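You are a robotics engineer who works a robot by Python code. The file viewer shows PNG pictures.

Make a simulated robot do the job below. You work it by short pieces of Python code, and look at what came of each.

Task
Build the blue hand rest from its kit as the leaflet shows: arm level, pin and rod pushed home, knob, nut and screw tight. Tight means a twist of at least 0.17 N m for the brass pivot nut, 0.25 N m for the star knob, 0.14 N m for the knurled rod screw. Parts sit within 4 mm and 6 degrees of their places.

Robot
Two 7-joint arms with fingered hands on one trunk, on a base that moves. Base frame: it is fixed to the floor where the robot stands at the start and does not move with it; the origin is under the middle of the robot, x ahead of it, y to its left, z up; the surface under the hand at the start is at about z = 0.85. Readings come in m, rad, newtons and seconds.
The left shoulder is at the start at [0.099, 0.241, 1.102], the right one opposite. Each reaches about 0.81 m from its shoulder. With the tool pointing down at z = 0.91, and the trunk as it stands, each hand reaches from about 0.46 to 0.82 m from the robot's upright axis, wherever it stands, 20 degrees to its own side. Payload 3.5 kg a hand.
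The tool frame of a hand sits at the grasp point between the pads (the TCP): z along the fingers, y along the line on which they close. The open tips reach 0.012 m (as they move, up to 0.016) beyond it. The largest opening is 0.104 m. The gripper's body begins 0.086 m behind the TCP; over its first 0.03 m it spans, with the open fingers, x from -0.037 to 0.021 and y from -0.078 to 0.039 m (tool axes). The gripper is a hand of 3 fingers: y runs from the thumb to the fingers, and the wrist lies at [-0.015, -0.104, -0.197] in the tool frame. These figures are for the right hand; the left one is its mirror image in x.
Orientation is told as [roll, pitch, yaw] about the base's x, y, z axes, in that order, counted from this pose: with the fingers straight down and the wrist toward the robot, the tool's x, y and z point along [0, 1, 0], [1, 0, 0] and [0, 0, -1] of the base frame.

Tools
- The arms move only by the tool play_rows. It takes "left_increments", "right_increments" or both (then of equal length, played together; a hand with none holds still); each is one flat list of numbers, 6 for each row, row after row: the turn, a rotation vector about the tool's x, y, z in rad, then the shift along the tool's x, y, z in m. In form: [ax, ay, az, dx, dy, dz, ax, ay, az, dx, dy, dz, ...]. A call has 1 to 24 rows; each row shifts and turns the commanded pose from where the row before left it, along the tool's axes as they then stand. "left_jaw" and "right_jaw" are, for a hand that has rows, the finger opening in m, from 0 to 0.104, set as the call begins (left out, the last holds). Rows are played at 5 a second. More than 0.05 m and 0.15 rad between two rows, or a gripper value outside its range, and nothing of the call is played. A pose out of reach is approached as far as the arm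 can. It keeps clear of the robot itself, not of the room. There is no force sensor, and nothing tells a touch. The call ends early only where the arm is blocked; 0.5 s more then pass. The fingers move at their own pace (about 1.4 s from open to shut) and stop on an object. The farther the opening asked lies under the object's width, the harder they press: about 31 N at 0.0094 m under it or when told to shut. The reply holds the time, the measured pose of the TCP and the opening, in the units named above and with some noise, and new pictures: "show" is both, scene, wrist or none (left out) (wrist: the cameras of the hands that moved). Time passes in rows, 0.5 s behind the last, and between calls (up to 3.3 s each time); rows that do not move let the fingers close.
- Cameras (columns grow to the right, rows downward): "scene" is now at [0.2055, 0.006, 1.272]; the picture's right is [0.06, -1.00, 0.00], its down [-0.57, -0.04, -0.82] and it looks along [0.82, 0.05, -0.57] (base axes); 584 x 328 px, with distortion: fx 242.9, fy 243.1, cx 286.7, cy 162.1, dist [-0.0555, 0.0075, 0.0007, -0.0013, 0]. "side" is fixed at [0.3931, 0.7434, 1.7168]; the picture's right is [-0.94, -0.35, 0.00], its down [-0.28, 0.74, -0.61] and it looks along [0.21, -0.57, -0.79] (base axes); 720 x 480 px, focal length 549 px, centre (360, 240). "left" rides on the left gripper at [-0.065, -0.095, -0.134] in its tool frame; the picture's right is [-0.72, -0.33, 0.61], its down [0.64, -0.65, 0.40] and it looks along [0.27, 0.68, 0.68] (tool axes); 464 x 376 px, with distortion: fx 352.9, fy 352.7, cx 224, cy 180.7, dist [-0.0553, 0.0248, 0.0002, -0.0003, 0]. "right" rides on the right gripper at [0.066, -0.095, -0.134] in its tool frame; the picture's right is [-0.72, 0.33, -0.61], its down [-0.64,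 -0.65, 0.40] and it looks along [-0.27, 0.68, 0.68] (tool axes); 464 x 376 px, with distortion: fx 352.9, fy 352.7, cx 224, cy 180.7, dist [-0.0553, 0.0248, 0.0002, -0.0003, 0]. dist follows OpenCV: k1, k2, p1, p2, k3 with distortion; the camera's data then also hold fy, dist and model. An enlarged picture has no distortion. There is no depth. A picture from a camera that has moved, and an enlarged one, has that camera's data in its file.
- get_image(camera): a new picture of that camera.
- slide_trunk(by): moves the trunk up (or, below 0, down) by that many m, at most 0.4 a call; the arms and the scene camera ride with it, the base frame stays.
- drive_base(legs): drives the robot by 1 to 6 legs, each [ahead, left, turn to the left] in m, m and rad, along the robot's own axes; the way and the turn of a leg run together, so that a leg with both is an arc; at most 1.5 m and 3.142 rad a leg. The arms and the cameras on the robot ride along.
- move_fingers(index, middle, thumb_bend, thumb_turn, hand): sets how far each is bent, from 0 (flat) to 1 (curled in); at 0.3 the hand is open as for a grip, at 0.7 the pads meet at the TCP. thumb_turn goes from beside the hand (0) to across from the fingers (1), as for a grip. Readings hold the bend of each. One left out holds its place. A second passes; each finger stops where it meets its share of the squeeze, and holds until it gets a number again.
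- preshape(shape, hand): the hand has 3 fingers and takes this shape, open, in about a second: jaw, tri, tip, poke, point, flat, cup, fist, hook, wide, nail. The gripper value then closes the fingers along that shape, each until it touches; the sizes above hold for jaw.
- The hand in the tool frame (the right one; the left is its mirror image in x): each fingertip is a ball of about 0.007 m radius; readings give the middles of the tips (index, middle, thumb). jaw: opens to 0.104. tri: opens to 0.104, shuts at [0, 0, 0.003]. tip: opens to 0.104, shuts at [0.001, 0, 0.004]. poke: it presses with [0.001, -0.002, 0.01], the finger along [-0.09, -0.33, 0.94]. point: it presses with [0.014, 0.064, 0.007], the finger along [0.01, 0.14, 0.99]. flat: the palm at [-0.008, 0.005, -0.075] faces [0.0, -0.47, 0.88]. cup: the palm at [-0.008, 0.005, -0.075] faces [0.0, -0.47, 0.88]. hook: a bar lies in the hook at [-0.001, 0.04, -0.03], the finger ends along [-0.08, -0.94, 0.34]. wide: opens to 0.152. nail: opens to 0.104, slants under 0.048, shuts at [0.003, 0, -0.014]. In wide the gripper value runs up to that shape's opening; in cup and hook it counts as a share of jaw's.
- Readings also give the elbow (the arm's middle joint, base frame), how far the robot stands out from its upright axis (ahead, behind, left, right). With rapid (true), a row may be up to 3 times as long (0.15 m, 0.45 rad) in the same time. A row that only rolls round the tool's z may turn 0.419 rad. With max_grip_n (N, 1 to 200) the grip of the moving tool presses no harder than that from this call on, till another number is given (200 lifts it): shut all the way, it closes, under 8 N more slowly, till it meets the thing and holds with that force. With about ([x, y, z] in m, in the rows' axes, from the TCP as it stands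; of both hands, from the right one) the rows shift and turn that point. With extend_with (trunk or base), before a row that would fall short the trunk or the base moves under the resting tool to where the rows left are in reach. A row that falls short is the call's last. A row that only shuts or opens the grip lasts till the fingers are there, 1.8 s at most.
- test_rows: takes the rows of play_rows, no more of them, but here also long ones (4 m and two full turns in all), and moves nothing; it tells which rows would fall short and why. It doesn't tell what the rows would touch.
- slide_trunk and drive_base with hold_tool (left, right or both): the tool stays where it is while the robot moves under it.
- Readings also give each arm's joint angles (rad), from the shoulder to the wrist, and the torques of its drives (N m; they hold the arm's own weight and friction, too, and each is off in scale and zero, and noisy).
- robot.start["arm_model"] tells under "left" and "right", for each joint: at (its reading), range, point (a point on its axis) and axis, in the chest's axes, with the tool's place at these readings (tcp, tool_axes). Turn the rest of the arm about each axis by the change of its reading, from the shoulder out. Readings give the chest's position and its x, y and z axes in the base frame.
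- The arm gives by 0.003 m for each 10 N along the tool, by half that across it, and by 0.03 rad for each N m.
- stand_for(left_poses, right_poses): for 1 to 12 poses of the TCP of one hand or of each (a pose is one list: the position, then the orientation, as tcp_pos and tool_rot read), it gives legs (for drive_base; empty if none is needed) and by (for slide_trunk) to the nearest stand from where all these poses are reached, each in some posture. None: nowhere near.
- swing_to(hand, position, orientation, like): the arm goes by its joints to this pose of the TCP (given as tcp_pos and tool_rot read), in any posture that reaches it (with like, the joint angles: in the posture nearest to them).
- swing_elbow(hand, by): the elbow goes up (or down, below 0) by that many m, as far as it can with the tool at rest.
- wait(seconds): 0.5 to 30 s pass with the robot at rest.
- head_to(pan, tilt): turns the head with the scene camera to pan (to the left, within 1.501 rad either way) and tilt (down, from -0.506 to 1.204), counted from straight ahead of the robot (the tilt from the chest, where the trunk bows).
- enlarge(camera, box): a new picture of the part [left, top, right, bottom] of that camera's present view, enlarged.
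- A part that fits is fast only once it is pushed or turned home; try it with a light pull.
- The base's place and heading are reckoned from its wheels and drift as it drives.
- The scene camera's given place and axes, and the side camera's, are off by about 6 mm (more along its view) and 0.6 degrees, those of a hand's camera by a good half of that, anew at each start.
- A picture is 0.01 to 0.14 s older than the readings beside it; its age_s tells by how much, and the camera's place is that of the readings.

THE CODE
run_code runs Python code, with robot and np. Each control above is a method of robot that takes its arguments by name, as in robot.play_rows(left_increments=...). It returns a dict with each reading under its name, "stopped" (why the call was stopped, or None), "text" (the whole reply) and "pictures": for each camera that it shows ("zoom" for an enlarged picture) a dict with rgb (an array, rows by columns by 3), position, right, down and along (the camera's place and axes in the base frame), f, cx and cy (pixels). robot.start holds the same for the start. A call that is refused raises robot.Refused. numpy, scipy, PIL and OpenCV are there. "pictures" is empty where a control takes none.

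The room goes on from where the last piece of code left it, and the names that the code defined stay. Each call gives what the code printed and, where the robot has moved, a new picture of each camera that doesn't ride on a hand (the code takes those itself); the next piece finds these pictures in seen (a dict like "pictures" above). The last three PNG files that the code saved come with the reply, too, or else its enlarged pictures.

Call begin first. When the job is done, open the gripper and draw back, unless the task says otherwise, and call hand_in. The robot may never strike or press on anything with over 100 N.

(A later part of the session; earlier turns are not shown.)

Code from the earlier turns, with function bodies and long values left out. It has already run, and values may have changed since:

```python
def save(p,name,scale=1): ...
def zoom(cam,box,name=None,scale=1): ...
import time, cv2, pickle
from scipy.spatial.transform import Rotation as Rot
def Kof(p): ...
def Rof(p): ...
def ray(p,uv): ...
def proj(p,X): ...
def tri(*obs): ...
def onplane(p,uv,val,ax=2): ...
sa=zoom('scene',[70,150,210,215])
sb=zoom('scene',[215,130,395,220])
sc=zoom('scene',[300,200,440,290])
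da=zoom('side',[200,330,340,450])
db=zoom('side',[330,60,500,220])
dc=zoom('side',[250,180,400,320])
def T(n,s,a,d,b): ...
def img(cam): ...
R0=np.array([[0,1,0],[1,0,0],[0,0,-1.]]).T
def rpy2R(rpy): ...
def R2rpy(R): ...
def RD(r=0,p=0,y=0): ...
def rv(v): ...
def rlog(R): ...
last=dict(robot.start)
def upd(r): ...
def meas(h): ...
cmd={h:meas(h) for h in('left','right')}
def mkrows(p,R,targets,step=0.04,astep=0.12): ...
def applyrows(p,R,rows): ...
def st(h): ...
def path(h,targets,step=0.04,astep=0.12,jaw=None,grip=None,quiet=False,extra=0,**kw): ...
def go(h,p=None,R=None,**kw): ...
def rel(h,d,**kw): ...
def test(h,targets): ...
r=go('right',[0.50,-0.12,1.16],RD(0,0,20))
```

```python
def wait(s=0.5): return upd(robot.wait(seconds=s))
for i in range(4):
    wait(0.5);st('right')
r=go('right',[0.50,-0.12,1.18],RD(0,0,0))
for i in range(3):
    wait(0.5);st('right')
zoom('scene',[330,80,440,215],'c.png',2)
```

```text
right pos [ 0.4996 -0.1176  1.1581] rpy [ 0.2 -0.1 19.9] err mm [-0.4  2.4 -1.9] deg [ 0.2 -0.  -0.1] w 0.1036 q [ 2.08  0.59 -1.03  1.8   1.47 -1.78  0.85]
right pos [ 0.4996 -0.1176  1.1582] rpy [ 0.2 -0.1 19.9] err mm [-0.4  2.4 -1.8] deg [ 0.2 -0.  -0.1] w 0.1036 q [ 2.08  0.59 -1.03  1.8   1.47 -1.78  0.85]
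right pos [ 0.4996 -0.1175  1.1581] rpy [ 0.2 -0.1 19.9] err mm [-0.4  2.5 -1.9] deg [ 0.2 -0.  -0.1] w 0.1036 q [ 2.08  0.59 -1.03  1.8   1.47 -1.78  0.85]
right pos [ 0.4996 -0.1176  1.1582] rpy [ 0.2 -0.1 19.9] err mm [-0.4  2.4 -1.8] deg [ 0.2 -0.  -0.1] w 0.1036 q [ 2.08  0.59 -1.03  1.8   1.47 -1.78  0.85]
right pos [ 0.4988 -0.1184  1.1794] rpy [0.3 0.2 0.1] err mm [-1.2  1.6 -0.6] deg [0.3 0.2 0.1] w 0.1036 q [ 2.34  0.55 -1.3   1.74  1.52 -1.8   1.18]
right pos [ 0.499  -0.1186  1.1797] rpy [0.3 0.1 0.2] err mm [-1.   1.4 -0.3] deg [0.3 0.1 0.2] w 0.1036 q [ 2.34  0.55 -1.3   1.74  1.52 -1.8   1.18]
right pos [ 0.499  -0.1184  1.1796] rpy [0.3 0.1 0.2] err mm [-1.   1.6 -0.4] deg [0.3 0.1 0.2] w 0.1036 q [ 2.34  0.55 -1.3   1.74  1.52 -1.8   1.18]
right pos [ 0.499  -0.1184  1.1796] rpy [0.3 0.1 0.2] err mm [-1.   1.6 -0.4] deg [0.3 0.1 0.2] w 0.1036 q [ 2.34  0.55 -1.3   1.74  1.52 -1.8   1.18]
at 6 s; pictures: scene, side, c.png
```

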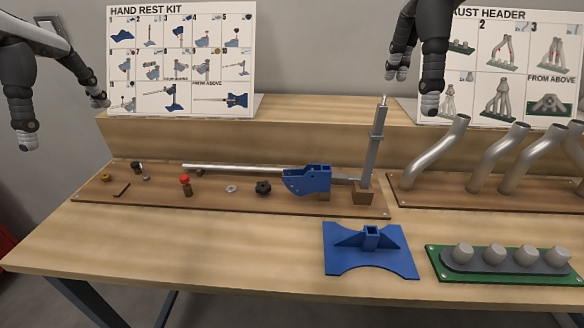

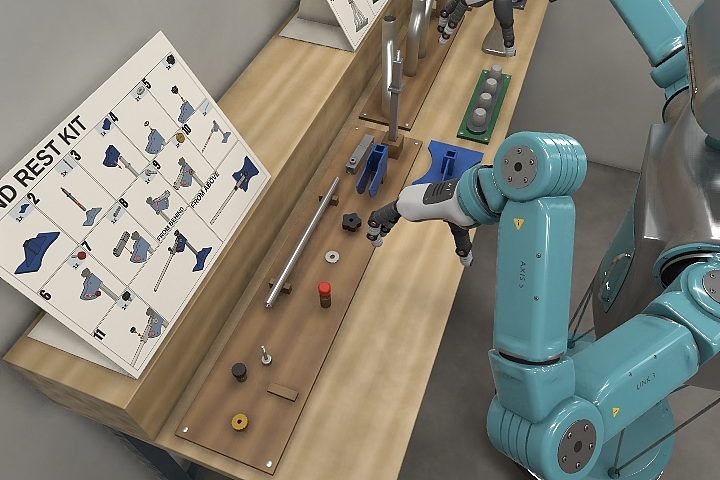

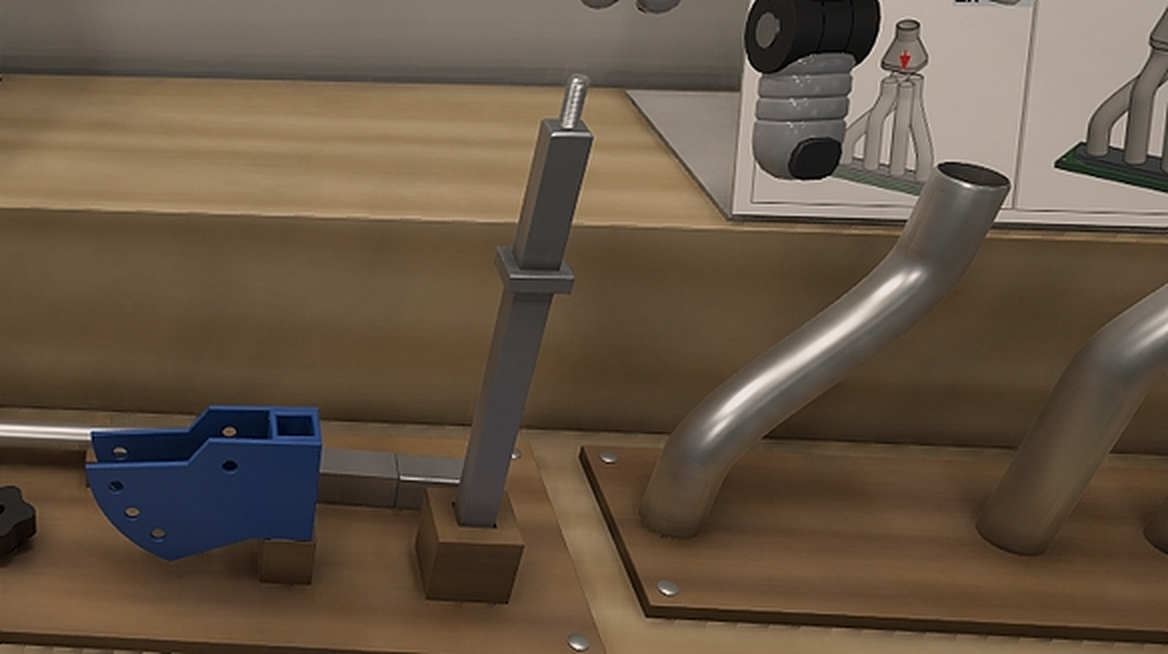

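```python
AM=robot.start['arm_model']
def rodr(a,t):
    K=np.array([[0,-a[2],a[1]],[a[2],0,-a[0]],[-a[1],a[0],0]]);return np.eye(3)+np.sin(t)*K+(1-np.cos(t))*K@K
KM={}
for h in AM:
    m=AM[h];ax=np.array(m['axis']);ax/=np.linalg.norm(ax,axis=1)[:,None]
    U,_,V=np.linalg.svd(np.array(m['tool_axes']).T)
    KM[h]=dict(at=np.array(m['at']),rng=np.array(m['range']),pt=np.array(m['point']),ax=ax,tcp=np.array(m['tcp']),R=U@V)
def chest(): return np.array(last['chest position'],float),np.array(last['chest axes'],float).T
def fk(h,q,ch=None,full=False):
    m=KM[h];t,R=ch if ch is not None else chest();P=[];A=[]
    for i in range(7):
        P.append(R@m['pt'][i]+t);A.append(R@m['ax'][i])
        Ri=rodr(m['ax'][i],q[i]-m['at'][i]);t=t+R@(m['pt'][i]-Ri@m['pt'][i]);R=R@Ri
    p=R@m['tcp']+t;Rt=R@m['R']
    return (p,Rt,np.array(P),np.array(A)) if full else (p,Rt)
def ik(h,p,R,q0,ch=None,margin=0.05,it=80):
    m=KM[h];q=np.array(q0,float);lo=m['rng'][:,0]+margin;hi=m['rng'][:,1]-margin;q=np.clip(q,lo,hi)
    for k in range(it):
        p1,R1,P,A=fk(h,q,ch,True)
        e=np.r_[p-p1,0.2*rlog(R@R1.T)]
        if np.linalg.norm(e)<2e-4: return q,True
        J=np.vstack([np.cross(A,p1-P).T,0.2*A.T])
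        act=np.ones(7)
        for _ in range(3):
            Ja=J*act;dq=Ja.T@np.linalg.solve(Ja@Ja.T+2e-4*np.eye(6),e)
            bad=((q<=lo+1e-6)&(dq<0))|((q>=hi-1e-6)&(dq>0))
            if not bad.any():break
            act[bad]=0
        s=min(1,0.4/max(1e-9,np.abs(dq).max()));q=np.clip(q+s*dq,lo,hi)
    return q,False
rng=np.random.default_rng(0)
def iks(h,p,R,n=12,ch=None,margin=0.05):
    out=[];m=KM[h];p=np.array(p,float)
    for k in range(n):
        q0=m['at'] if k==0 else (np.array(last[h+'_joint angles']) if k==1 else rng.uniform(m['rng'][:,0],m['rng'][:,1])*0.8)
        q,ok=ik(h,p,R,q0,ch,margin,50)
        if ok: out.append(q)
    return out
for h in AM:
    p,R,P,A=fk(h,last[h+'_joint angles'],full=True);print(h,p-meas(h)[0],np.degrees(rlog(R@meas(h)[1].T)));print(P)
z1=zoom('scene',[330,80,440,215]);z2=zoom('side',[340,20,460,170],'a.png',1.5)
z3=zoom('scene',[400,90,584,200],'b.png',2)
```

```text
left [-0.002   0.0019 -0.0001] [-0.1815 -0.0502  0.0719]
[[0.0989 0.1751 1.1005]
 [0.0989 0.2421 1.1005]
 [0.1476 0.3183 1.1026]
 [0.2755 0.4865 1.1304]
 [0.3167 0.4462 1.2042]
 [0.3615 0.3221 1.34  ]
 [0.3946 0.3222 1.2961]]
right [-0.0004  0.0016  0.0004] [-0.1626 -0.1278  0.0032]
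[[ 0.0989 -0.1719  1.1005]
 [ 0.0989 -0.2389  1.1006]
 [ 0.1651 -0.2859  1.1406]
 [ 0.3277 -0.372   1.248 ]
 [ 0.364  -0.3026  1.2995]
 [ 0.3942 -0.1327  1.3772]
 [ 0.4273 -0.1325  1.3332]]
at 6 s; pictures: a.png, b.png
```

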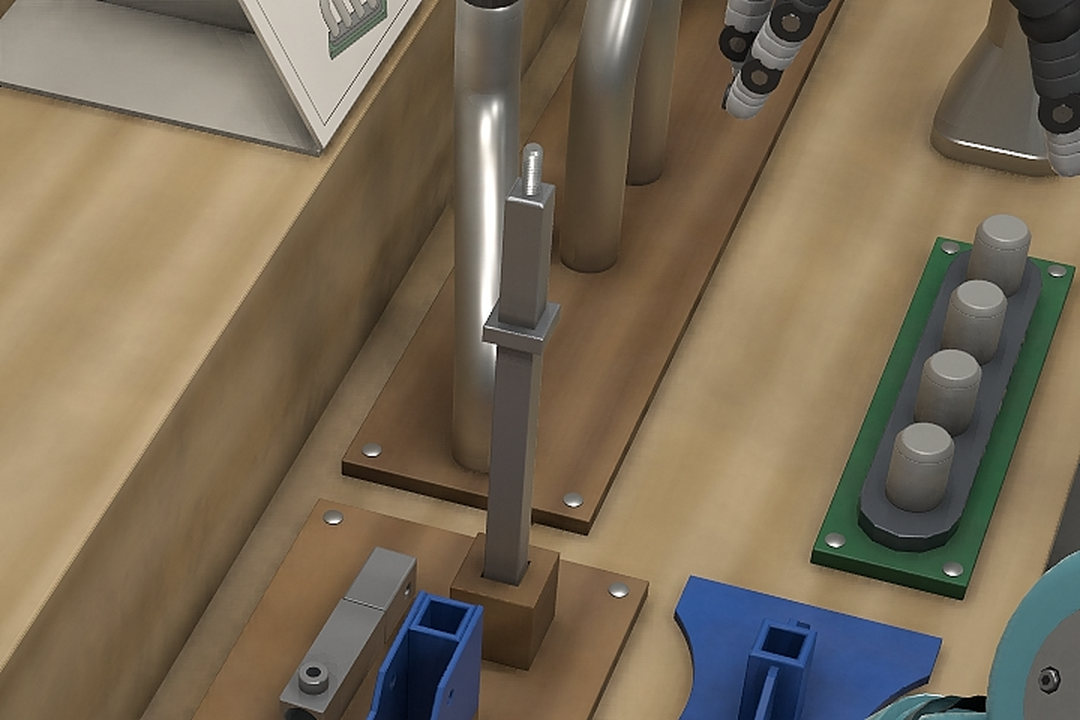

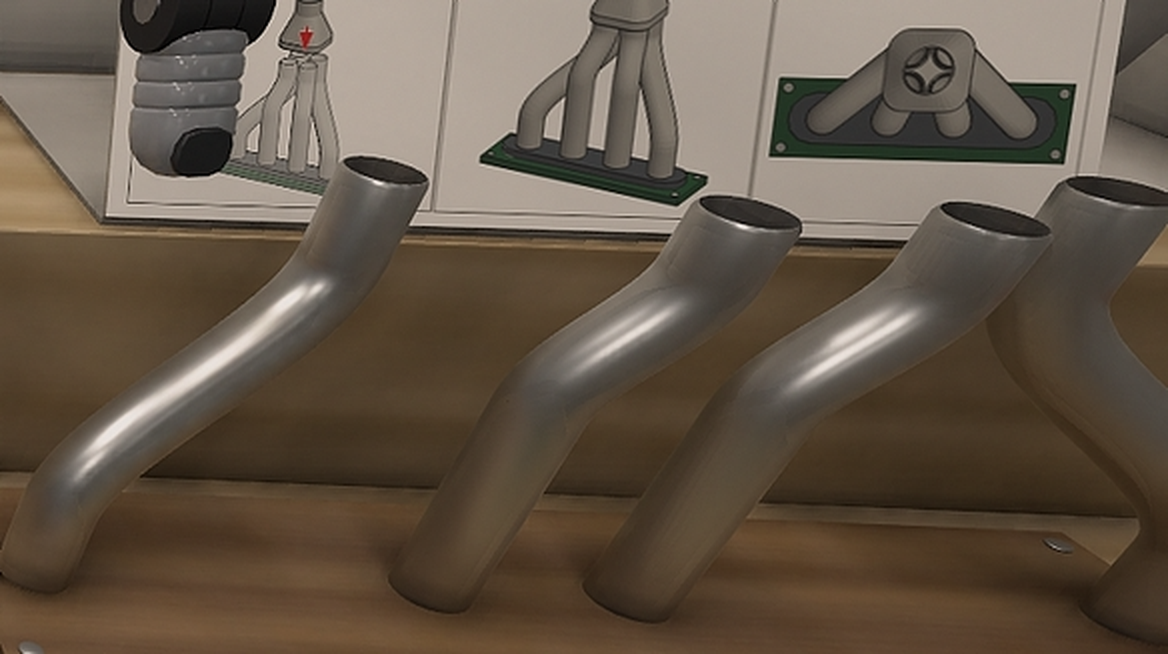

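```python
T('stud top',z1,(578,78),z2,(533,147))
T('post shoulder fl',z1,(553,134),z2,(543,203))
T('collar fl top',z1,(509,277),z2,(545,337))
T('collar fr top',z1,(574,279),z2,(560,304))
T('pipe1 top',z3,(386,169),z2,(490,-6))
T('shelf leaflet corner',z3,(104,222),z2,(319,154))
S=img('scene');D=img('side')
print(tri((S,(255,118)),(D,(269,172))), tri((S,(255,2)),(D,(161,31))), tri((S,(107,116)),(D,(139,372))))
print('table front',onplane(S,(100,277),0.85),onplane(S,(500,309),0.85), 'left edge',onplane(S,(2,265),0.85))
print('shelf base',onplane(S,(250,161),0.85))
upd(robot.head_to(pan=-0.35,tilt=0.3))
save(img('scene'),'a.png',2)
```

```text
stud top [ 0.6448 -0.1434  1.1195] [0.0034, 0.0034]
post shoulder fl [ 0.6375 -0.1366  1.1   ] [0.0032, 0.0032]
collar fl top [ 0.6314 -0.1306  1.041 ] [0.0026, 0.0026]
collar fr top [ 0.6331 -0.1572  1.0394] [0.0034, 0.0034]
pipe1 top [ 0.7324 -0.364   1.0474] [0.005, 0.005]
shelf leaflet corner [ 0.7922 -0.2921  0.9927] [0.0048, 0.0048]
(array([0.7995, 0.1298, 0.997 ]), [0.0008, 0.0008]) (array([0.9382, 0.1371, 1.2585]), [0.0037, 0.0037]) (array([0.7921, 0.5489, 1.0003]), [0.0018, 0.0018])
table front [0.4168 0.3658 0.85  ] [ 0.4031 -0.341   0.85  ] left edge [0.4199 0.5828 0.85  ]
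shelf base [0.8094 0.1575 0.85  ]
at 7 s; pictures: scene, side, a.png
```

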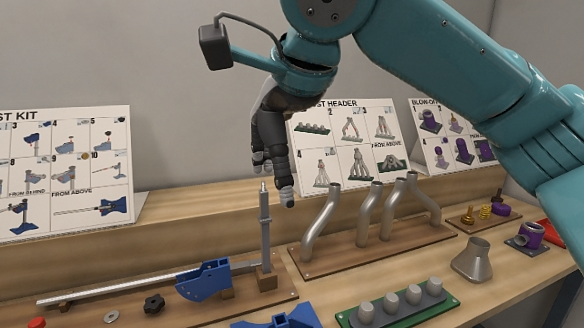

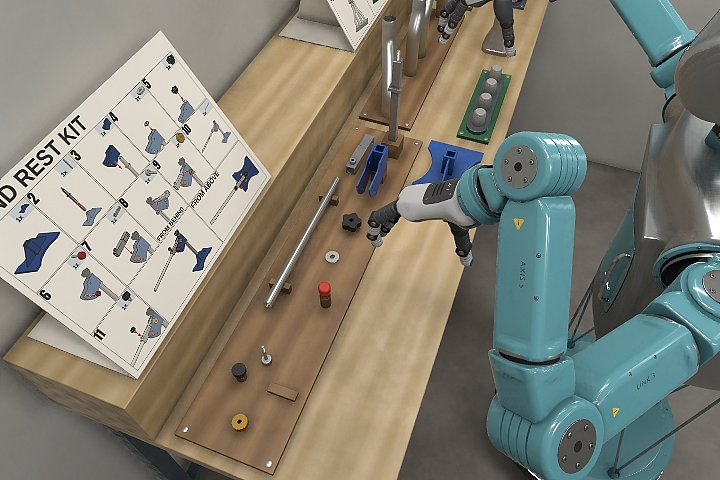

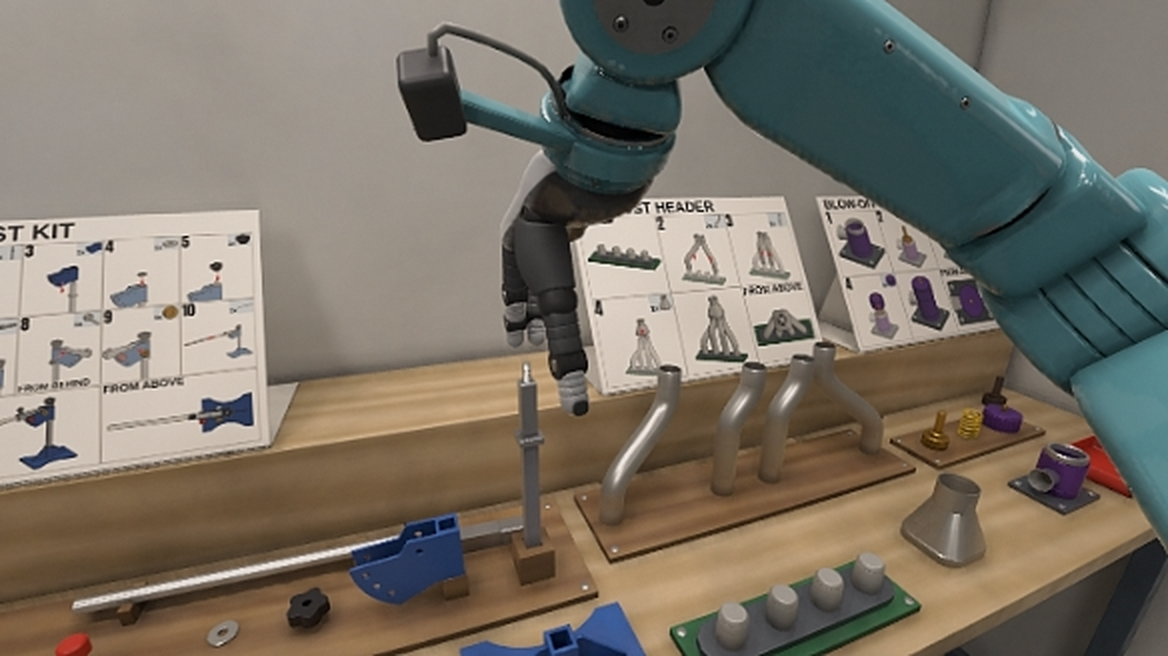

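```python
def head(pan,tilt): return upd(robot.head_to(pan=float(pan),tilt=float(tilt)))
def lookat(X):
    d=np.array(X)-np.array([0.17,0.0,1.28]);head(np.arctan2(d[1],d[0]),np.arctan2(-d[2],np.hypot(d[0],d[1])))
CAMS={}
def zat(cam,X,half=0.05,name=None,scale=1,base=None):
    p=base if base is not None else img(cam)
    H,W=p['rgb'].shape[:2];u=proj(p,X)[0];d=(np.array(X)-p['position'])@p['along']
    hh=max(half*p['f']/d,H/12);ww=hh*W/H
    hh=min(hh,H/2);ww=min(ww,W/2)
    u=np.clip(u,[ww,hh],[W-ww,H-hh])
    return zoom(cam,np.round([u[0]-ww,u[1]-hh,u[0]+ww,u[1]+hh]),name,scale)
def shape(h,s): return upd(robot.preshape(shape=s,hand=h))
def jaw(h,w,grip=None,n=1):
    a={h+'_increments':[0.0]*6*n,h+'_jaw':float(w)}
    if grip: a['max_grip_n']=float(grip)
    r=upd(robot.play_rows(**a));return r
def tile(ims,name,cols=2,scale=1):
    ims=[np.asarray(i['rgb'] if isinstance(i,dict) else i) for i in ims]
    H=max(i.shape[0] for i in ims);W=max(i.shape[1] for i in ims);rows=(len(ims)+cols-1)//cols
    o=np.zeros((H*rows,W*cols,3),np.uint8)
    for k,i in enumerate(ims): o[k//cols*H:k//cols*H+i.shape[0],k%cols*W:k%cols*W+i.shape[1]]=i
    save(o,name,scale)
print(test('right',[([0.48,-0.0,1.12],RD(0,0,90))]))
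go('right',[0.48,-0.0,1.12],RD(0,0,90))
head(0,0.45)
ims=[]
for s in ['jaw','tri','tip','nail']:
    shape('right',s);jaw('right',0.02);print(s,last['right_width'],last['right_fingertips'],last['right_bend'])
    ims.append(zat('scene',meas('right')[0]+[0,0,0.035],0.06))
tile(ims,'a.png',2,1.3)
```

```text
every row is in reach
right fingertips at the last pose, as now bent (base frame): [[0.473, 0.059, 1.117], [0.49, 0.06, 1.116], [0.479, -0.058, 1.118]]
right pos [0.4785 0.0011 1.1194] rpy [-0.2  0.  90.1] err mm [-1.5  1.1 -0.6] deg [ 0.  -0.2  0.1] w 0.1036 q [ 1.94  0.32 -1.05  1.47  1.88 -1.52 -0.3 ]
jaw 0.0202 [[0.0061, 0.0171, 0.0037], [-0.0108, 0.017, 0.0037], [-0.0006, -0.0179, 0.0033]] [0.63, 0.62, 0.62, 1.0]
tri 0.0194 [[0.008, 0.0133, 0.0034], [-0.0092, 0.0125, 0.0027], [0.0007, -0.0109, 0.0012]] [0.67, 0.67, 0.63, 1.0]
tip 0.0214 [[0.0014, 0.0123, 0.0037], [-0.0101, -0.0036, -0.0487], [0.0002, -0.0143, 0.0015]] [0.67, 0.94, 0.62, 1.0]
nail 0.0197 [[0.0033, 0.0175, -0.0138], [-0.0093, -0.0043, -0.0468], [0.002, -0.0182, -0.0142]] [0.72, 0.93, 0.5, 1.0]
at 23 s; pictures: scene, side, a.png
```

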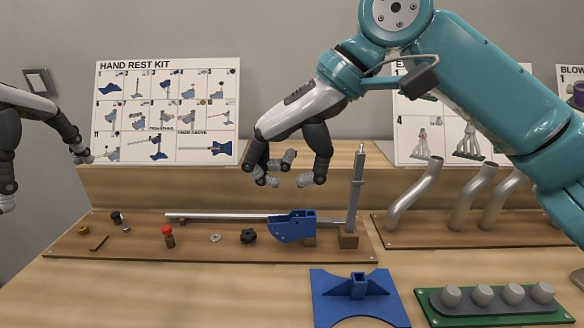

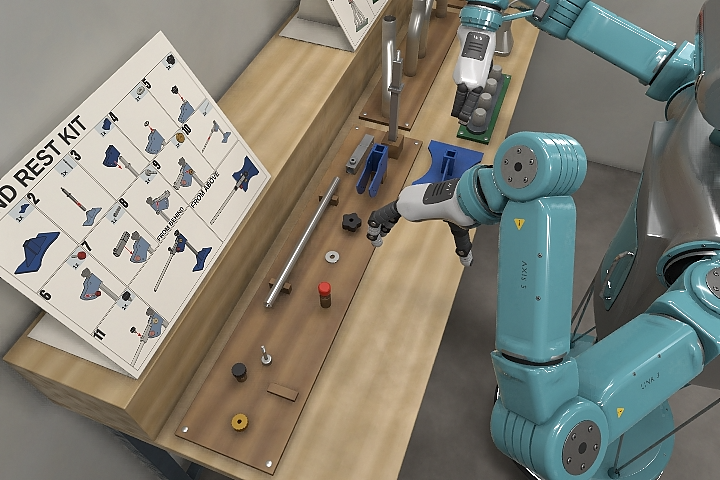

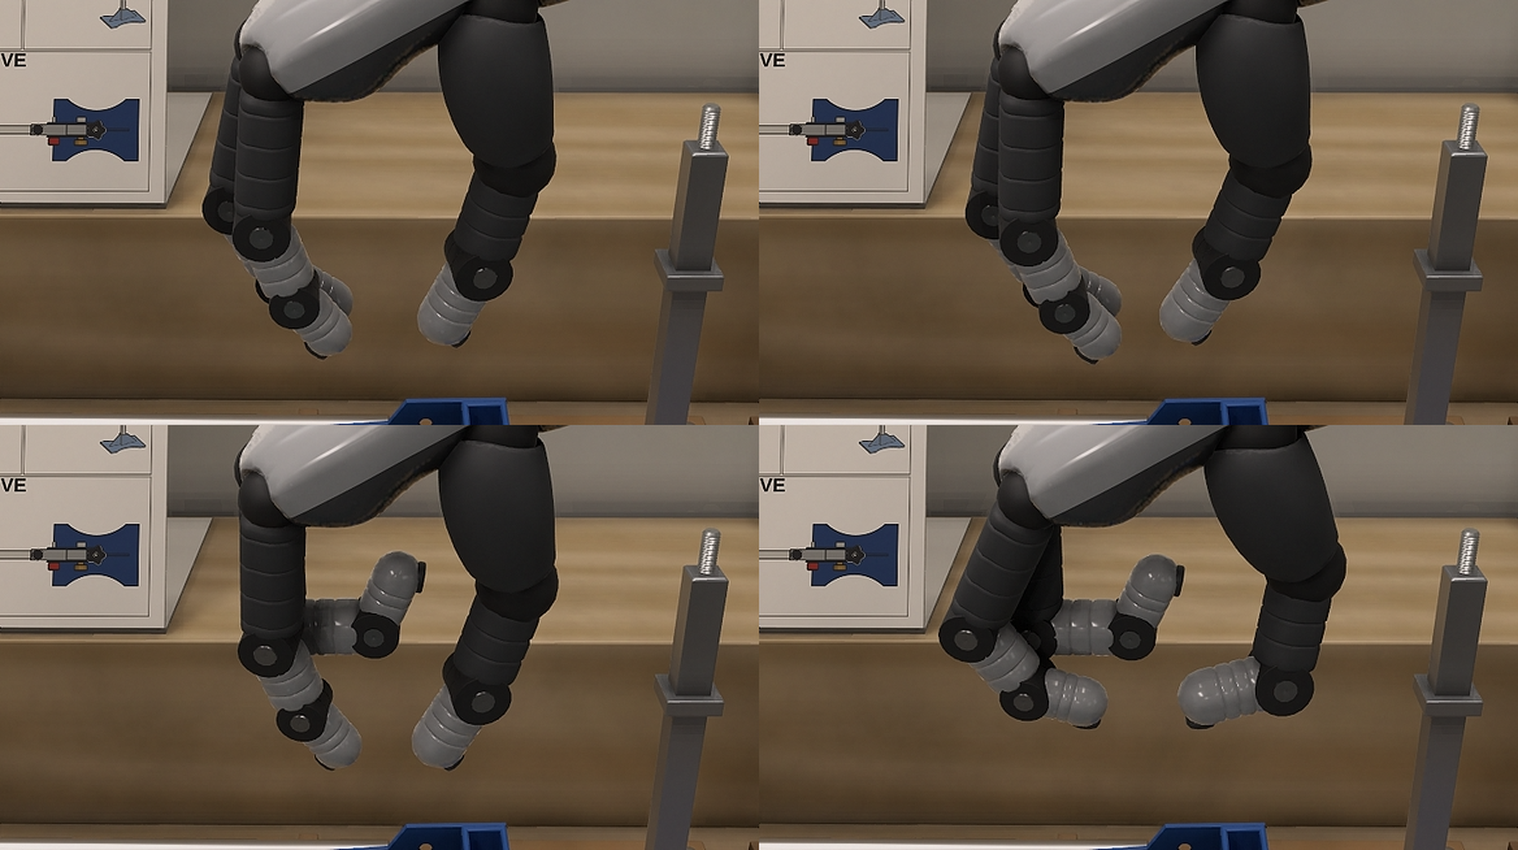

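```python
shape('right','jaw');jaw('right',0.104)
ENV={'table':([0.40,-1.5,0.5],[1.1,0.60,0.858]),'shelf':([0.79,-1.5,0.8],[1.1,0.60,1.0]),
 'leaf1':([0.79,0.12,1.0],[1.1,0.56,1.06]),'leaf1b':([0.82,0.12,1.06],[1.1,0.56,1.14]),'leaf1c':([0.86,0.12,1.14],[1.1,0.56,1.27]),
 'leaf2':([0.79,-1.3,1.0],[1.1,-0.28,1.06]),'leaf2b':([0.82,-1.3,1.06],[1.1,-0.28,1.14]),'leaf2c':([0.86,-1.3,1.14],[1.1,-0.28,1.27]),
 'pipes':([0.63,-0.72,0.85],[0.77,-0.33,1.055]),'pipe1':([0.67,-0.33,0.85],[0.76,-0.24,0.99]),'green':([0.44,-0.52,0.85],[0.54,-0.24,0.905]),
 'post':([0.63,-0.158,0.85],[0.66,-0.128,1.122]),'head':([0.63,-0.066,0.85],[0.662,0.04,0.952]),'base':([0.498,-0.2,0.85],[0.53,-0.07,0.906]),
 'pin':([0.62,0.265,0.85],[0.646,0.29,0.92]),'bolt':([0.67,0.405,0.85],[0.695,0.43,0.918]),'screw':([0.695,0.443,0.85],[0.723,0.47,0.895]),
 'rod':([0.70,0.02,0.85],[0.74,0.33,0.892]),'knob':([0.635,0.075,0.85],[0.673,0.115,0.886]),'arm':([0.69,-0.17,0.85],[0.73,-0.05,0.89])}
def handsph(h,w=0.104):
    s=1 if h=='right' else -1;y=w/2+0.007
    L=[(0.006,y,0.004,0.008),(-0.011,y,0.004,0.008),(0,-y,0.003,0.008),(0.01,min(0.064,y+0.018),-0.03,0.011),(-0.014,min(0.064,y+0.018),-0.03,0.011),(0,-min(0.058,y+0.016),-0.025,0.011),
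       (0,0.035,-0.075,0.028),(0,-0.035,-0.065,0.018),(-0.005,-0.005,-0.105,0.03),(-0.01,-0.045,-0.115,0.032),(-0.015,-0.07,-0.15,0.04),(-0.015,-0.104,-0.197,0.052),(0.068,-0.105,-0.144,0.027),(0.03,-0.09,-0.15,0.015)]
    L=np.array(L);L[:,0]*=s;return L
def spheres(h,p,R,q=None,w=0.104):
    L=handsph(h,w);C=L[:,:3]@R.T+p;r=L[:,3]
    if q is not None:
        P=fk(h,q,full=True)[2]
        C=np.vstack([C]+[P[5]+(P[3]-P[5])*t for t in(.2,.4,.6,.8,1)]);r=np.r_[r,[.05,.05,.055,.06,.06]]
    return C,r
def clear(h,p,R,q=None,w=0.104,skip=()):
    C,r=spheres(h,np.array(p,float),R,q,w);best=(9,None,None)
    for n,(a,b) in ENV.items():
        if n in skip: continue
        d=np.linalg.norm(np.maximum(np.maximum(np.array(a)-C,C-np.array(b)),0),axis=1)-r
        if d.min()<best[0]: best=(round(float(d.min()),3),n,int(d.argmin()))
    o='left' if h=='right' else 'right'
    if 'other' not in skip:
        C2,r2=spheres(o,*meas(o),last[o+'_joint angles'],last[o+'_width'])
        d=np.linalg.norm(C[:,None]-C2[None],axis=2)-r[:,None]-r2[None]
        if d.min()<best[0]: best=(round(float(d.min()),3),'other',int(d.min(1).argmin()))
    return best
def chk(h,targets,w=None,skip=()):
    w=last[h+'_width'] if w is None else w
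    p,R=cmd[h];rows,_,_=mkrows(p,R,targets,0.015,0.08);q=np.array(last[h+'_joint angles']);best=(9,);okall=True
    for r in rows:
        p,R=applyrows(p,R,[r]);q,ok=ik(h,p,R,q,margin=0.0);okall&=ok
        best=min(best,clear(h,p,R,q,w,skip))
    return best,okall
def sgo(h,targets,minc=0.015,skip=(),**kw):
    c,ok=chk(h,targets,skip=skip);t=test(h,targets)
    if c[0]<minc or not t.startswith('every row'):
        print('NOT MOVED',c,ok,t[:700]);return False
    path(h,targets,**kw);return True
print(sgo('right',[([0.55,0.0,1.15],RD(0,-35,15))]))
p=img('right');save(p,'a.png',2);zoom('right',[0,0,232,188],'b.png',2)
```

```text
right pos [0.5492 0.0016 1.1503] rpy [ -0.1 -35.2  15. ] err mm [-0.8  1.6  0.3] deg [ 0.  -0.2 -0.1] w 0.0953 q [ 2.    0.4  -1.25  2.06  0.69 -1.56  1.3 ]
True
at 28 s; pictures: scene, side, a.png, b.png
```

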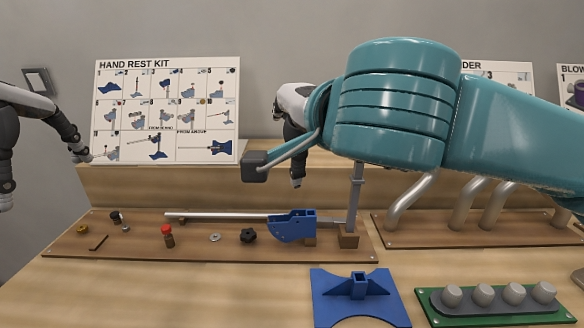

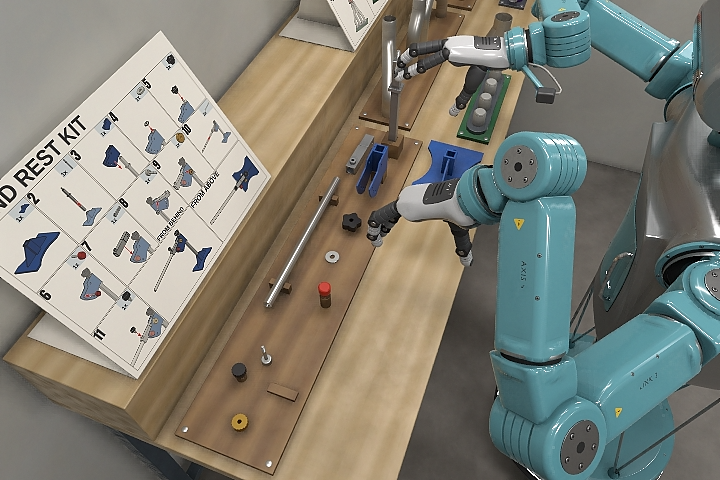

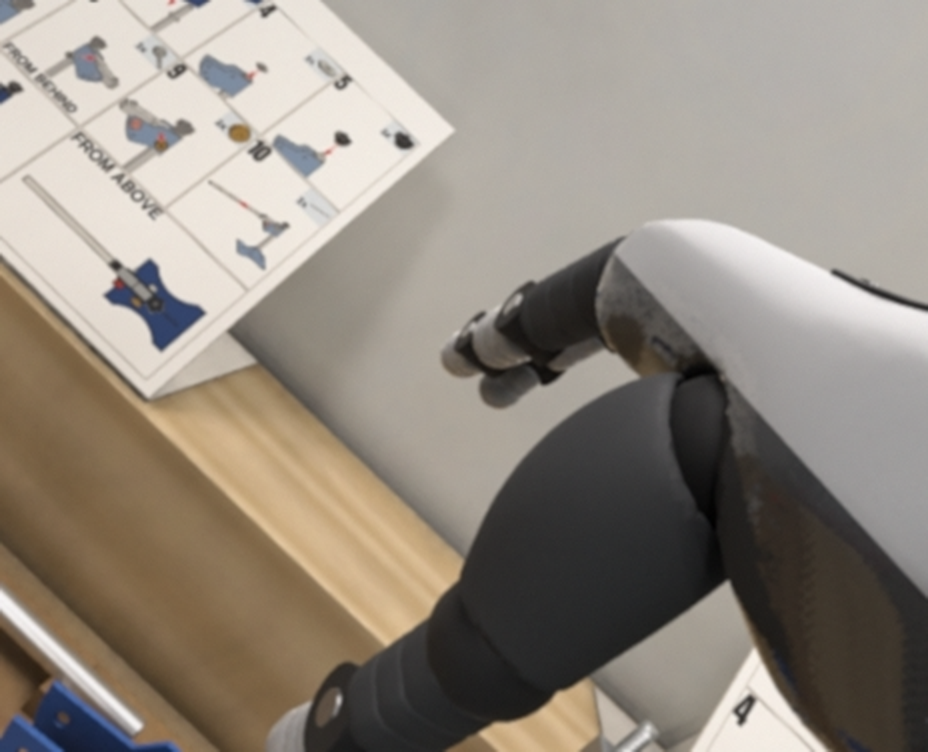

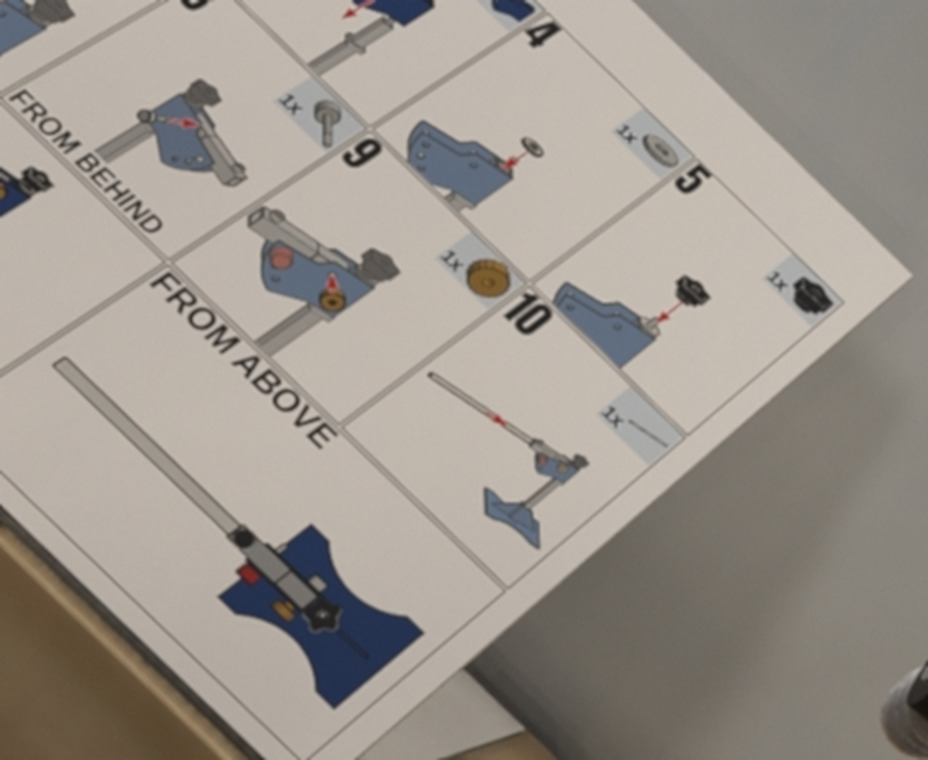

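```python
wait(0.5);print(last['right_width'],last['right_fingertips'],last['right_bend'])
def campose(p,h):
    pm,Rm=meas(h);return Rm.T@(p['position']-pm),Rm.T@Rof(p)
HC={h:campose(img(h),h) for h in('left','right')};print(HC)
def virtcam(h,p,R):
    t,Rc=HC[h];Rw=R@Rc
    return dict(position=p+R@t,right=Rw[:,0],down=Rw[:,1],along=Rw[:,2],f=352.9,cx=224,cy=180.7)
LC=np.array([0.865,0.33,1.125])
CAL=[]
def grab(cam,X,half):
    b=img(cam);z=zat(cam,X,half,base=b);z=dict(z);z['cam']=cam
    if cam in('left','right'): z['tool']=meas(cam)
    CAL.append(z);return z
def calposes(h,N,box,seed):
    g=np.random.default_rng(seed);done=[];tries=0
    while len(done)<N and tries<6000:
        tries+=1
        p=g.uniform(*box);e=g.uniform([-60,-70,-70],[70,10,110]) if h=='right' else g.uniform([-70,-70,-110],[60,10,70])
        R=RD(*e);vc=virtcam(h,p,R)
        if (LC-vc['position'])@vc['along']<0.1: continue
        u=proj(vc,LC)[0]
        if h=='left':u[0]=464-u[0]
        if not((50<u[0]<190 and 40<u[1]<270) or (50<u[0]<400 and 30<u[1]<70)): continue
        if any(np.linalg.norm(rlog(R.T@R1))<0.42 for R1 in done): continue
        if np.linalg.norm(rlog(R.T@cmd[h][1]))>1.3: continue
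        c,ok=chk(h,[(p,R)])
        if c[0]<0.04 or not ok: continue
        if not sgo(h,[(p,R)],minc=0.04): continue
        wait(0.7);grab(h,LC,0.17);done.append(R)
    print(tries,len(done))
calposes('right',8,([0.45,-0.05,1.08],[0.68,0.14,1.25]),1)
tile([c for c in CAL],'a.png',4)
```

```text
0.0953 [[0.0056, 0.0578, 0.0032], [-0.0114, 0.0593, 0.0037], [-0.0002, -0.0582, 0.0011]] [0.31, 0.3, 0.35, 0.97]
{'left': (array([-0.0644, -0.0959, -0.1343]), array([[-0.7212,  0.639 ,  0.2674],
       [-0.3247, -0.6529,  0.6843],
       [ 0.6119,  0.4067,  0.6784]])), 'right': (array([ 0.0656, -0.0938, -0.134 ]), array([[-0.7186, -0.6414, -0.2688],
       [ 0.3273, -0.6529,  0.683 ],
       [-0.6137,  0.4028,  0.6791]]))}
right pos [ 0.4936 -0.0321  1.2257] rpy [52.   0.2 14.9] err mm [-0.4  2.4  0.3] deg [ 0.   0.1 -0. ] w 0.0953 q [ 1.78  0.58 -0.72  1.79  1.59 -1.35  1.3 ]
right pos [0.4737 0.0715 1.1449] rpy [ 34.1 -18.    7.4] err mm [-0.7  1.2  0.2] deg [-0.1 -0.4 -0.2] w 0.0953 q [ 1.86  0.35 -1.09  2.11  0.92 -1.43  1.68]
right pos [ 0.679  -0.0023  1.1238] rpy [-50.9 -49.2  67.8] err mm [-0.1  1.5  0.1] deg [-0.3 -0.2  0.1] w 0.0953 q [ 1.79  0.52 -1.48  1.8  -0.06 -0.78  1.03]
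right pos [0.5324 0.0958 1.083 ] rpy [ -1.7 -40.1  15.6] err mm [-1.   1.3 -1.5] deg [ 0.1  0.2 -0.1] w 0.0953 q [ 1.74  0.06 -1.31  1.98  0.25 -1.73  1.32]
right pos [0.4989 0.0996 1.1275] rpy [ 59.  -28.9 -15.4] err mm [-0.1  1.7  0.3] deg [ 0.2 -0.2  0.1] w 0.0953 q [ 1.42  0.16 -1.06  2.23  0.07 -1.53  1.84]
right pos [0.6069 0.0345 1.15  ] rpy [ 32.  -45.3  22.2] err mm [ 0.2  0.9 -0.8] deg [-0.   0.  -0.3] w 0.0953 q [ 1.66  0.56 -1.12  1.83  0.77 -0.6   1.1 ]
right pos [0.5058 0.0067 1.2424] rpy [-13.1 -46.9  59.6] err mm [-0.3  0.7 -0.3] deg [-0.1 -0.1 -0.1] w 0.0953 q [ 2.09  0.7  -1.18  2.08  1.06 -0.8   0.77]
right pos [0.573  0.0692 1.1791] rpy [-50.6 -20.3  65.5] err mm [-2.   0.5  0.2] deg [0.1 0.1 0.1] w 0.0953 q [ 2.28  0.23 -1.51  1.79  0.82 -1.18  0.55]
124 8
at 56 s; pictures: scene, side, a.png
```

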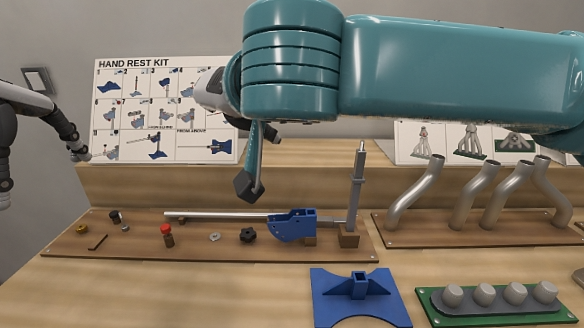

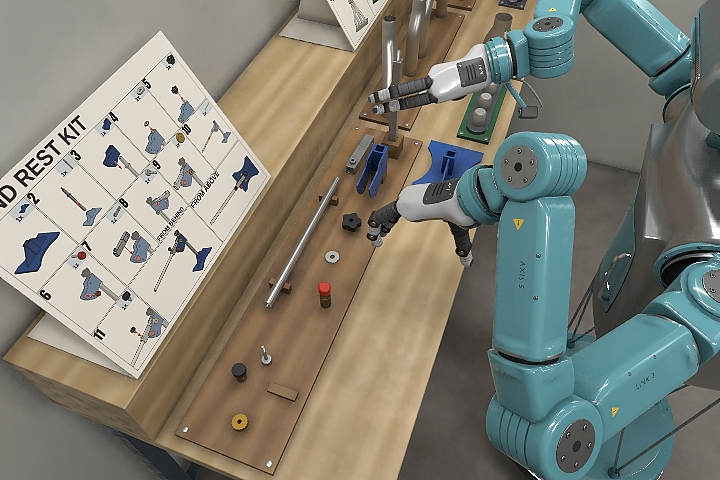

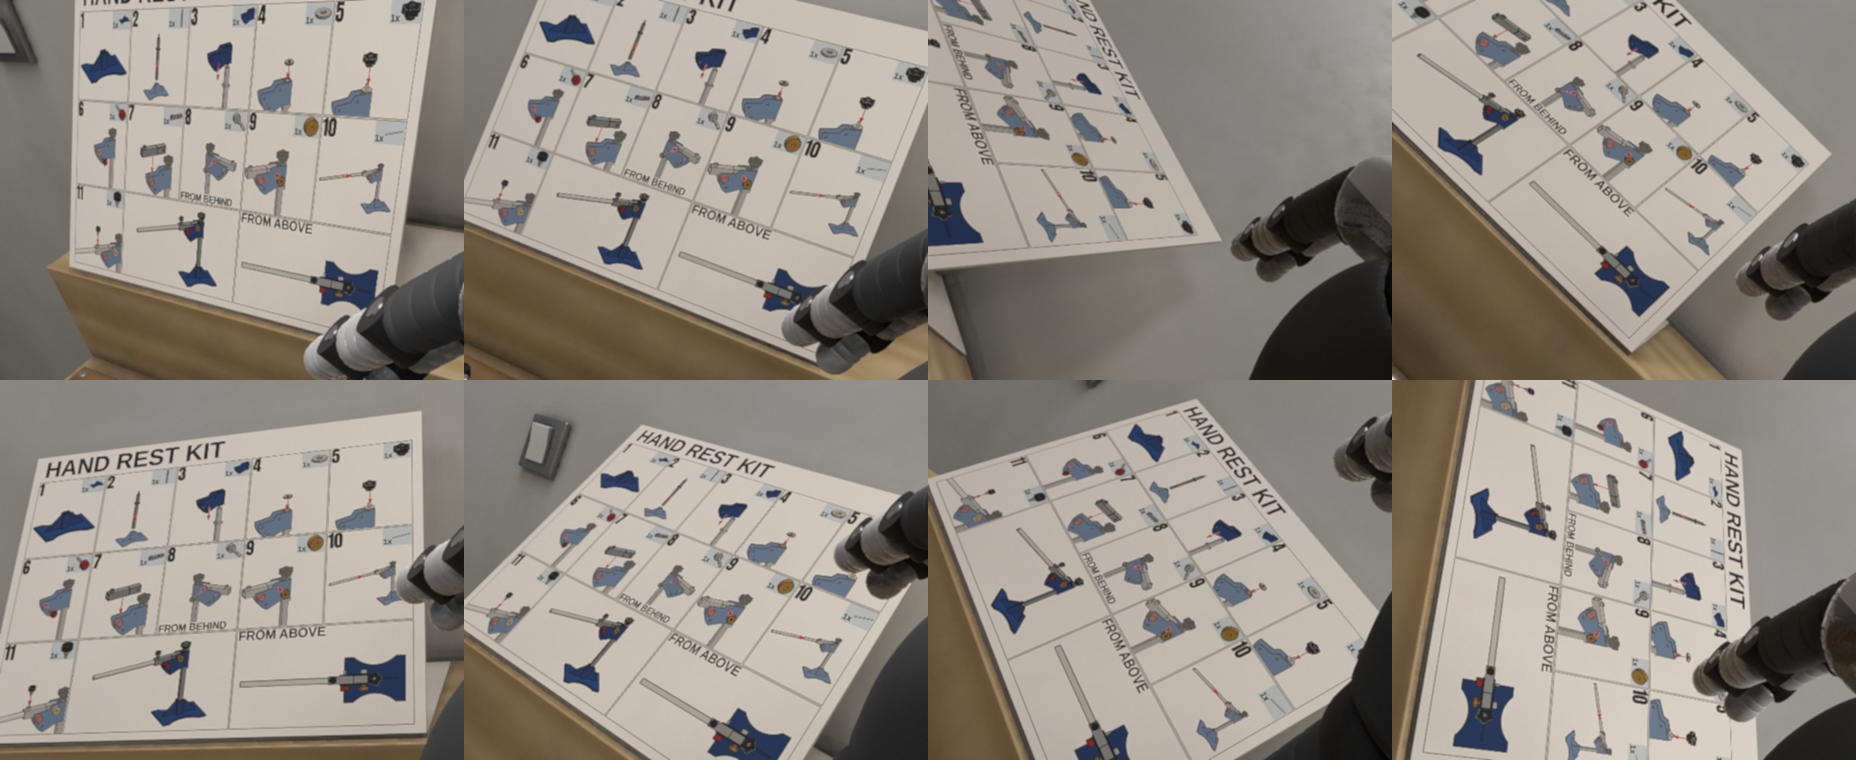

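```python
print(sgo('right',[([0.48,-0.05,1.2],RD(0,-20,30)),([0.45,-0.25,1.18],RD(0,-20,20))]))
calposes('left',9,([0.42,0.15,1.05],[0.66,0.42,1.25]),2)
print(sgo('left',[([0.45,0.42,1.10],RD(0,-30,0))]))
wait(0.6)
for pt in [(0,0.45),(0.45,0.25),(-0.2,0.2),(0.8,0.6),(0.3,0.62)]:
    head(*pt);wait(0.5);grab('scene',LC,0.16)
grab('side',LC,0.17)
tile([c for c in CAL[8:]],'a.png',5,0.6)
```

```text
right pos [ 0.4499 -0.2484  1.1785] rpy [  0.3 -20.1  20. ] err mm [-0.1  1.6 -1.5] deg [0.3 0.  0.1] w 0.0953 q [ 2.17  1.27 -1.05  2.22  1.6  -1.4   0.7 ]
True
left pos [0.6482 0.1912 1.1554] rpy [ 18.  -30.1  54.9] err mm [-0.2 -0.2  1.8] deg [-0.4  0.2  0.4] w 0.1039 q [ 2.27 -0.08 -1.98  0.8   1.02 -2.    1.4 ]
left pos [0.491  0.4037 1.0715] rpy [-14.2 -34.6  17.6] err mm [-1.5 -1.5 -0.3] deg [ 0.  -0.1 -0.1] w 0.1039 q [ 2.54  1.83 -1.94  2.42  0.84 -1.    1.07]
left pos [0.5777 0.3641 1.0577] rpy [-68.3   1.7  51.2] err mm [-0.1  0.4 -0.3] deg [-0.5  0.   0.1] w 0.1039 q [ 2.44  1.58 -2.16  2.2   0.59 -0.72  2.46]
left pos [0.5158 0.3796 1.067 ] rpy [-37.5 -21.1  39.4] err mm [-0.8 -1.5  0. ] deg [ 0.1 -0.2  0.2] w 0.1039 q [ 2.46  1.69 -1.94  2.38  0.8  -1.06  1.66]
left pos [0.6341 0.3867 1.1315] rpy [-39.    6.2  22.2] err mm [-2.  -1.6  0.8] deg [-0.   0.  -0.2] w 0.1039 q [ 2.43  1.08 -1.91  1.25  1.96 -1.08  0.8 ]
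left pos [0.5299 0.3167 1.2489] rpy [ 21.4 -35.5  15.5] err mm [-0.2 -0.1  0.9] deg [-0.4 -0.1 -0.1] w 0.1039 q [ 2.7   0.86 -1.78  2.05  0.97 -1.8   1.14]
left pos [0.6206 0.2938 1.2078] rpy [ 24.8 -46.  -23.4] err mm [-0.6 -1.7  1.4] deg [ 0.  -0.2  0. ] w 0.1039 q [ 2.43  1.17 -1.76  2.05  0.7  -0.88  0.9 ]
left pos [0.5968 0.3175 1.1688] rpy [ 1.9 -8.1 12.9] err mm [-0.4 -1.   1.2] deg [ 0.1  0.  -0. ] w 0.1039 q [ 2.54  0.88 -1.8   1.6   1.41 -1.45  0.89]
left pos [0.5375 0.1854 1.0537] rpy [ -7.7 -57.4  53.7] err mm [-1.6 -0.3  1. ] deg [-0.1 -0.2 -0.2] w 0.1039 q [ 2.55 -0.08 -2.41  2.06  1.21 -2.01  2.73]
265 9
NOT MOVED (0.139, 'table', 2) False left hand would fall short: row 1 (row 1: joint 4 at its end (1 is at the shoulder); short by 0.172 m and 0.646 rad; another posture of the arm reaches the last pose; with extend_with the robot looks for a place from which the rows are in reach)
left fingertips at the last pose, as now bent (base frame): [[0.501, 0.413, 1.127], [0.502, 0.43, 1.127], [0.399, 0.419, 1.07]]
False
at 105 s; pictures: scene, side
```

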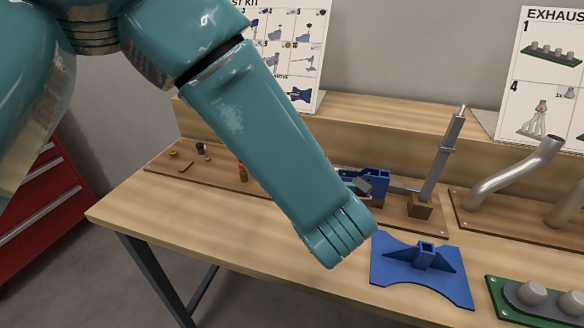

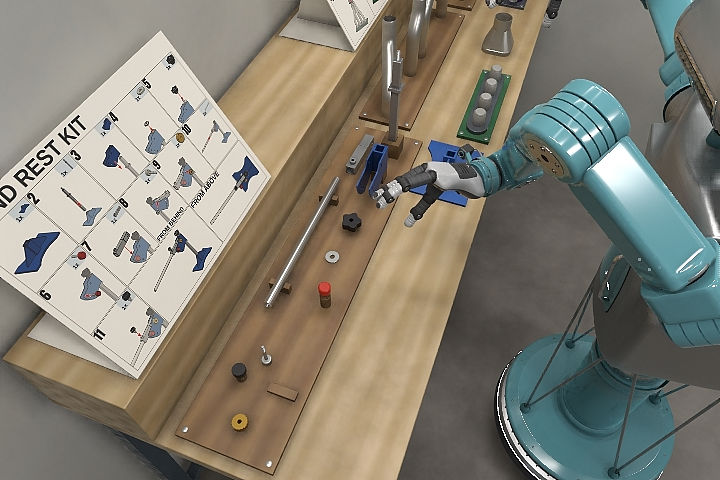

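```python
CAL=[c for c in CAL if c['cam'] in('left','right')]
print(sgo('left',[([0.58,0.25,1.08],RD(0,-30,20)),([0.55,0.45,1.02],RD(0,-20,0)),([0.40,0.55,0.98],RD(0,-10,0))]))
wait(0.6)
for pt in [(0,0.45),(0.45,0.25),(-0.2,0.2),(0.8,0.6),(0.3,0.62)]:
    head(*pt);wait(0.5);grab('scene',LC,0.16)
grab('side',LC,0.17)
tile([c for c in CAL[8:]],'a.png',5,0.6)
```

```text
left pos [0.3998 0.5475 0.9801] rpy [  0.  -10.2   0. ] err mm [-0.2 -2.5  0.1] deg [ 0.  -0.2  0. ] w 0.1039 q [ 2.58  2.05 -1.84  1.98  1.46 -1.28 -0.05]
True
at 123 s; pictures: scene, side
```

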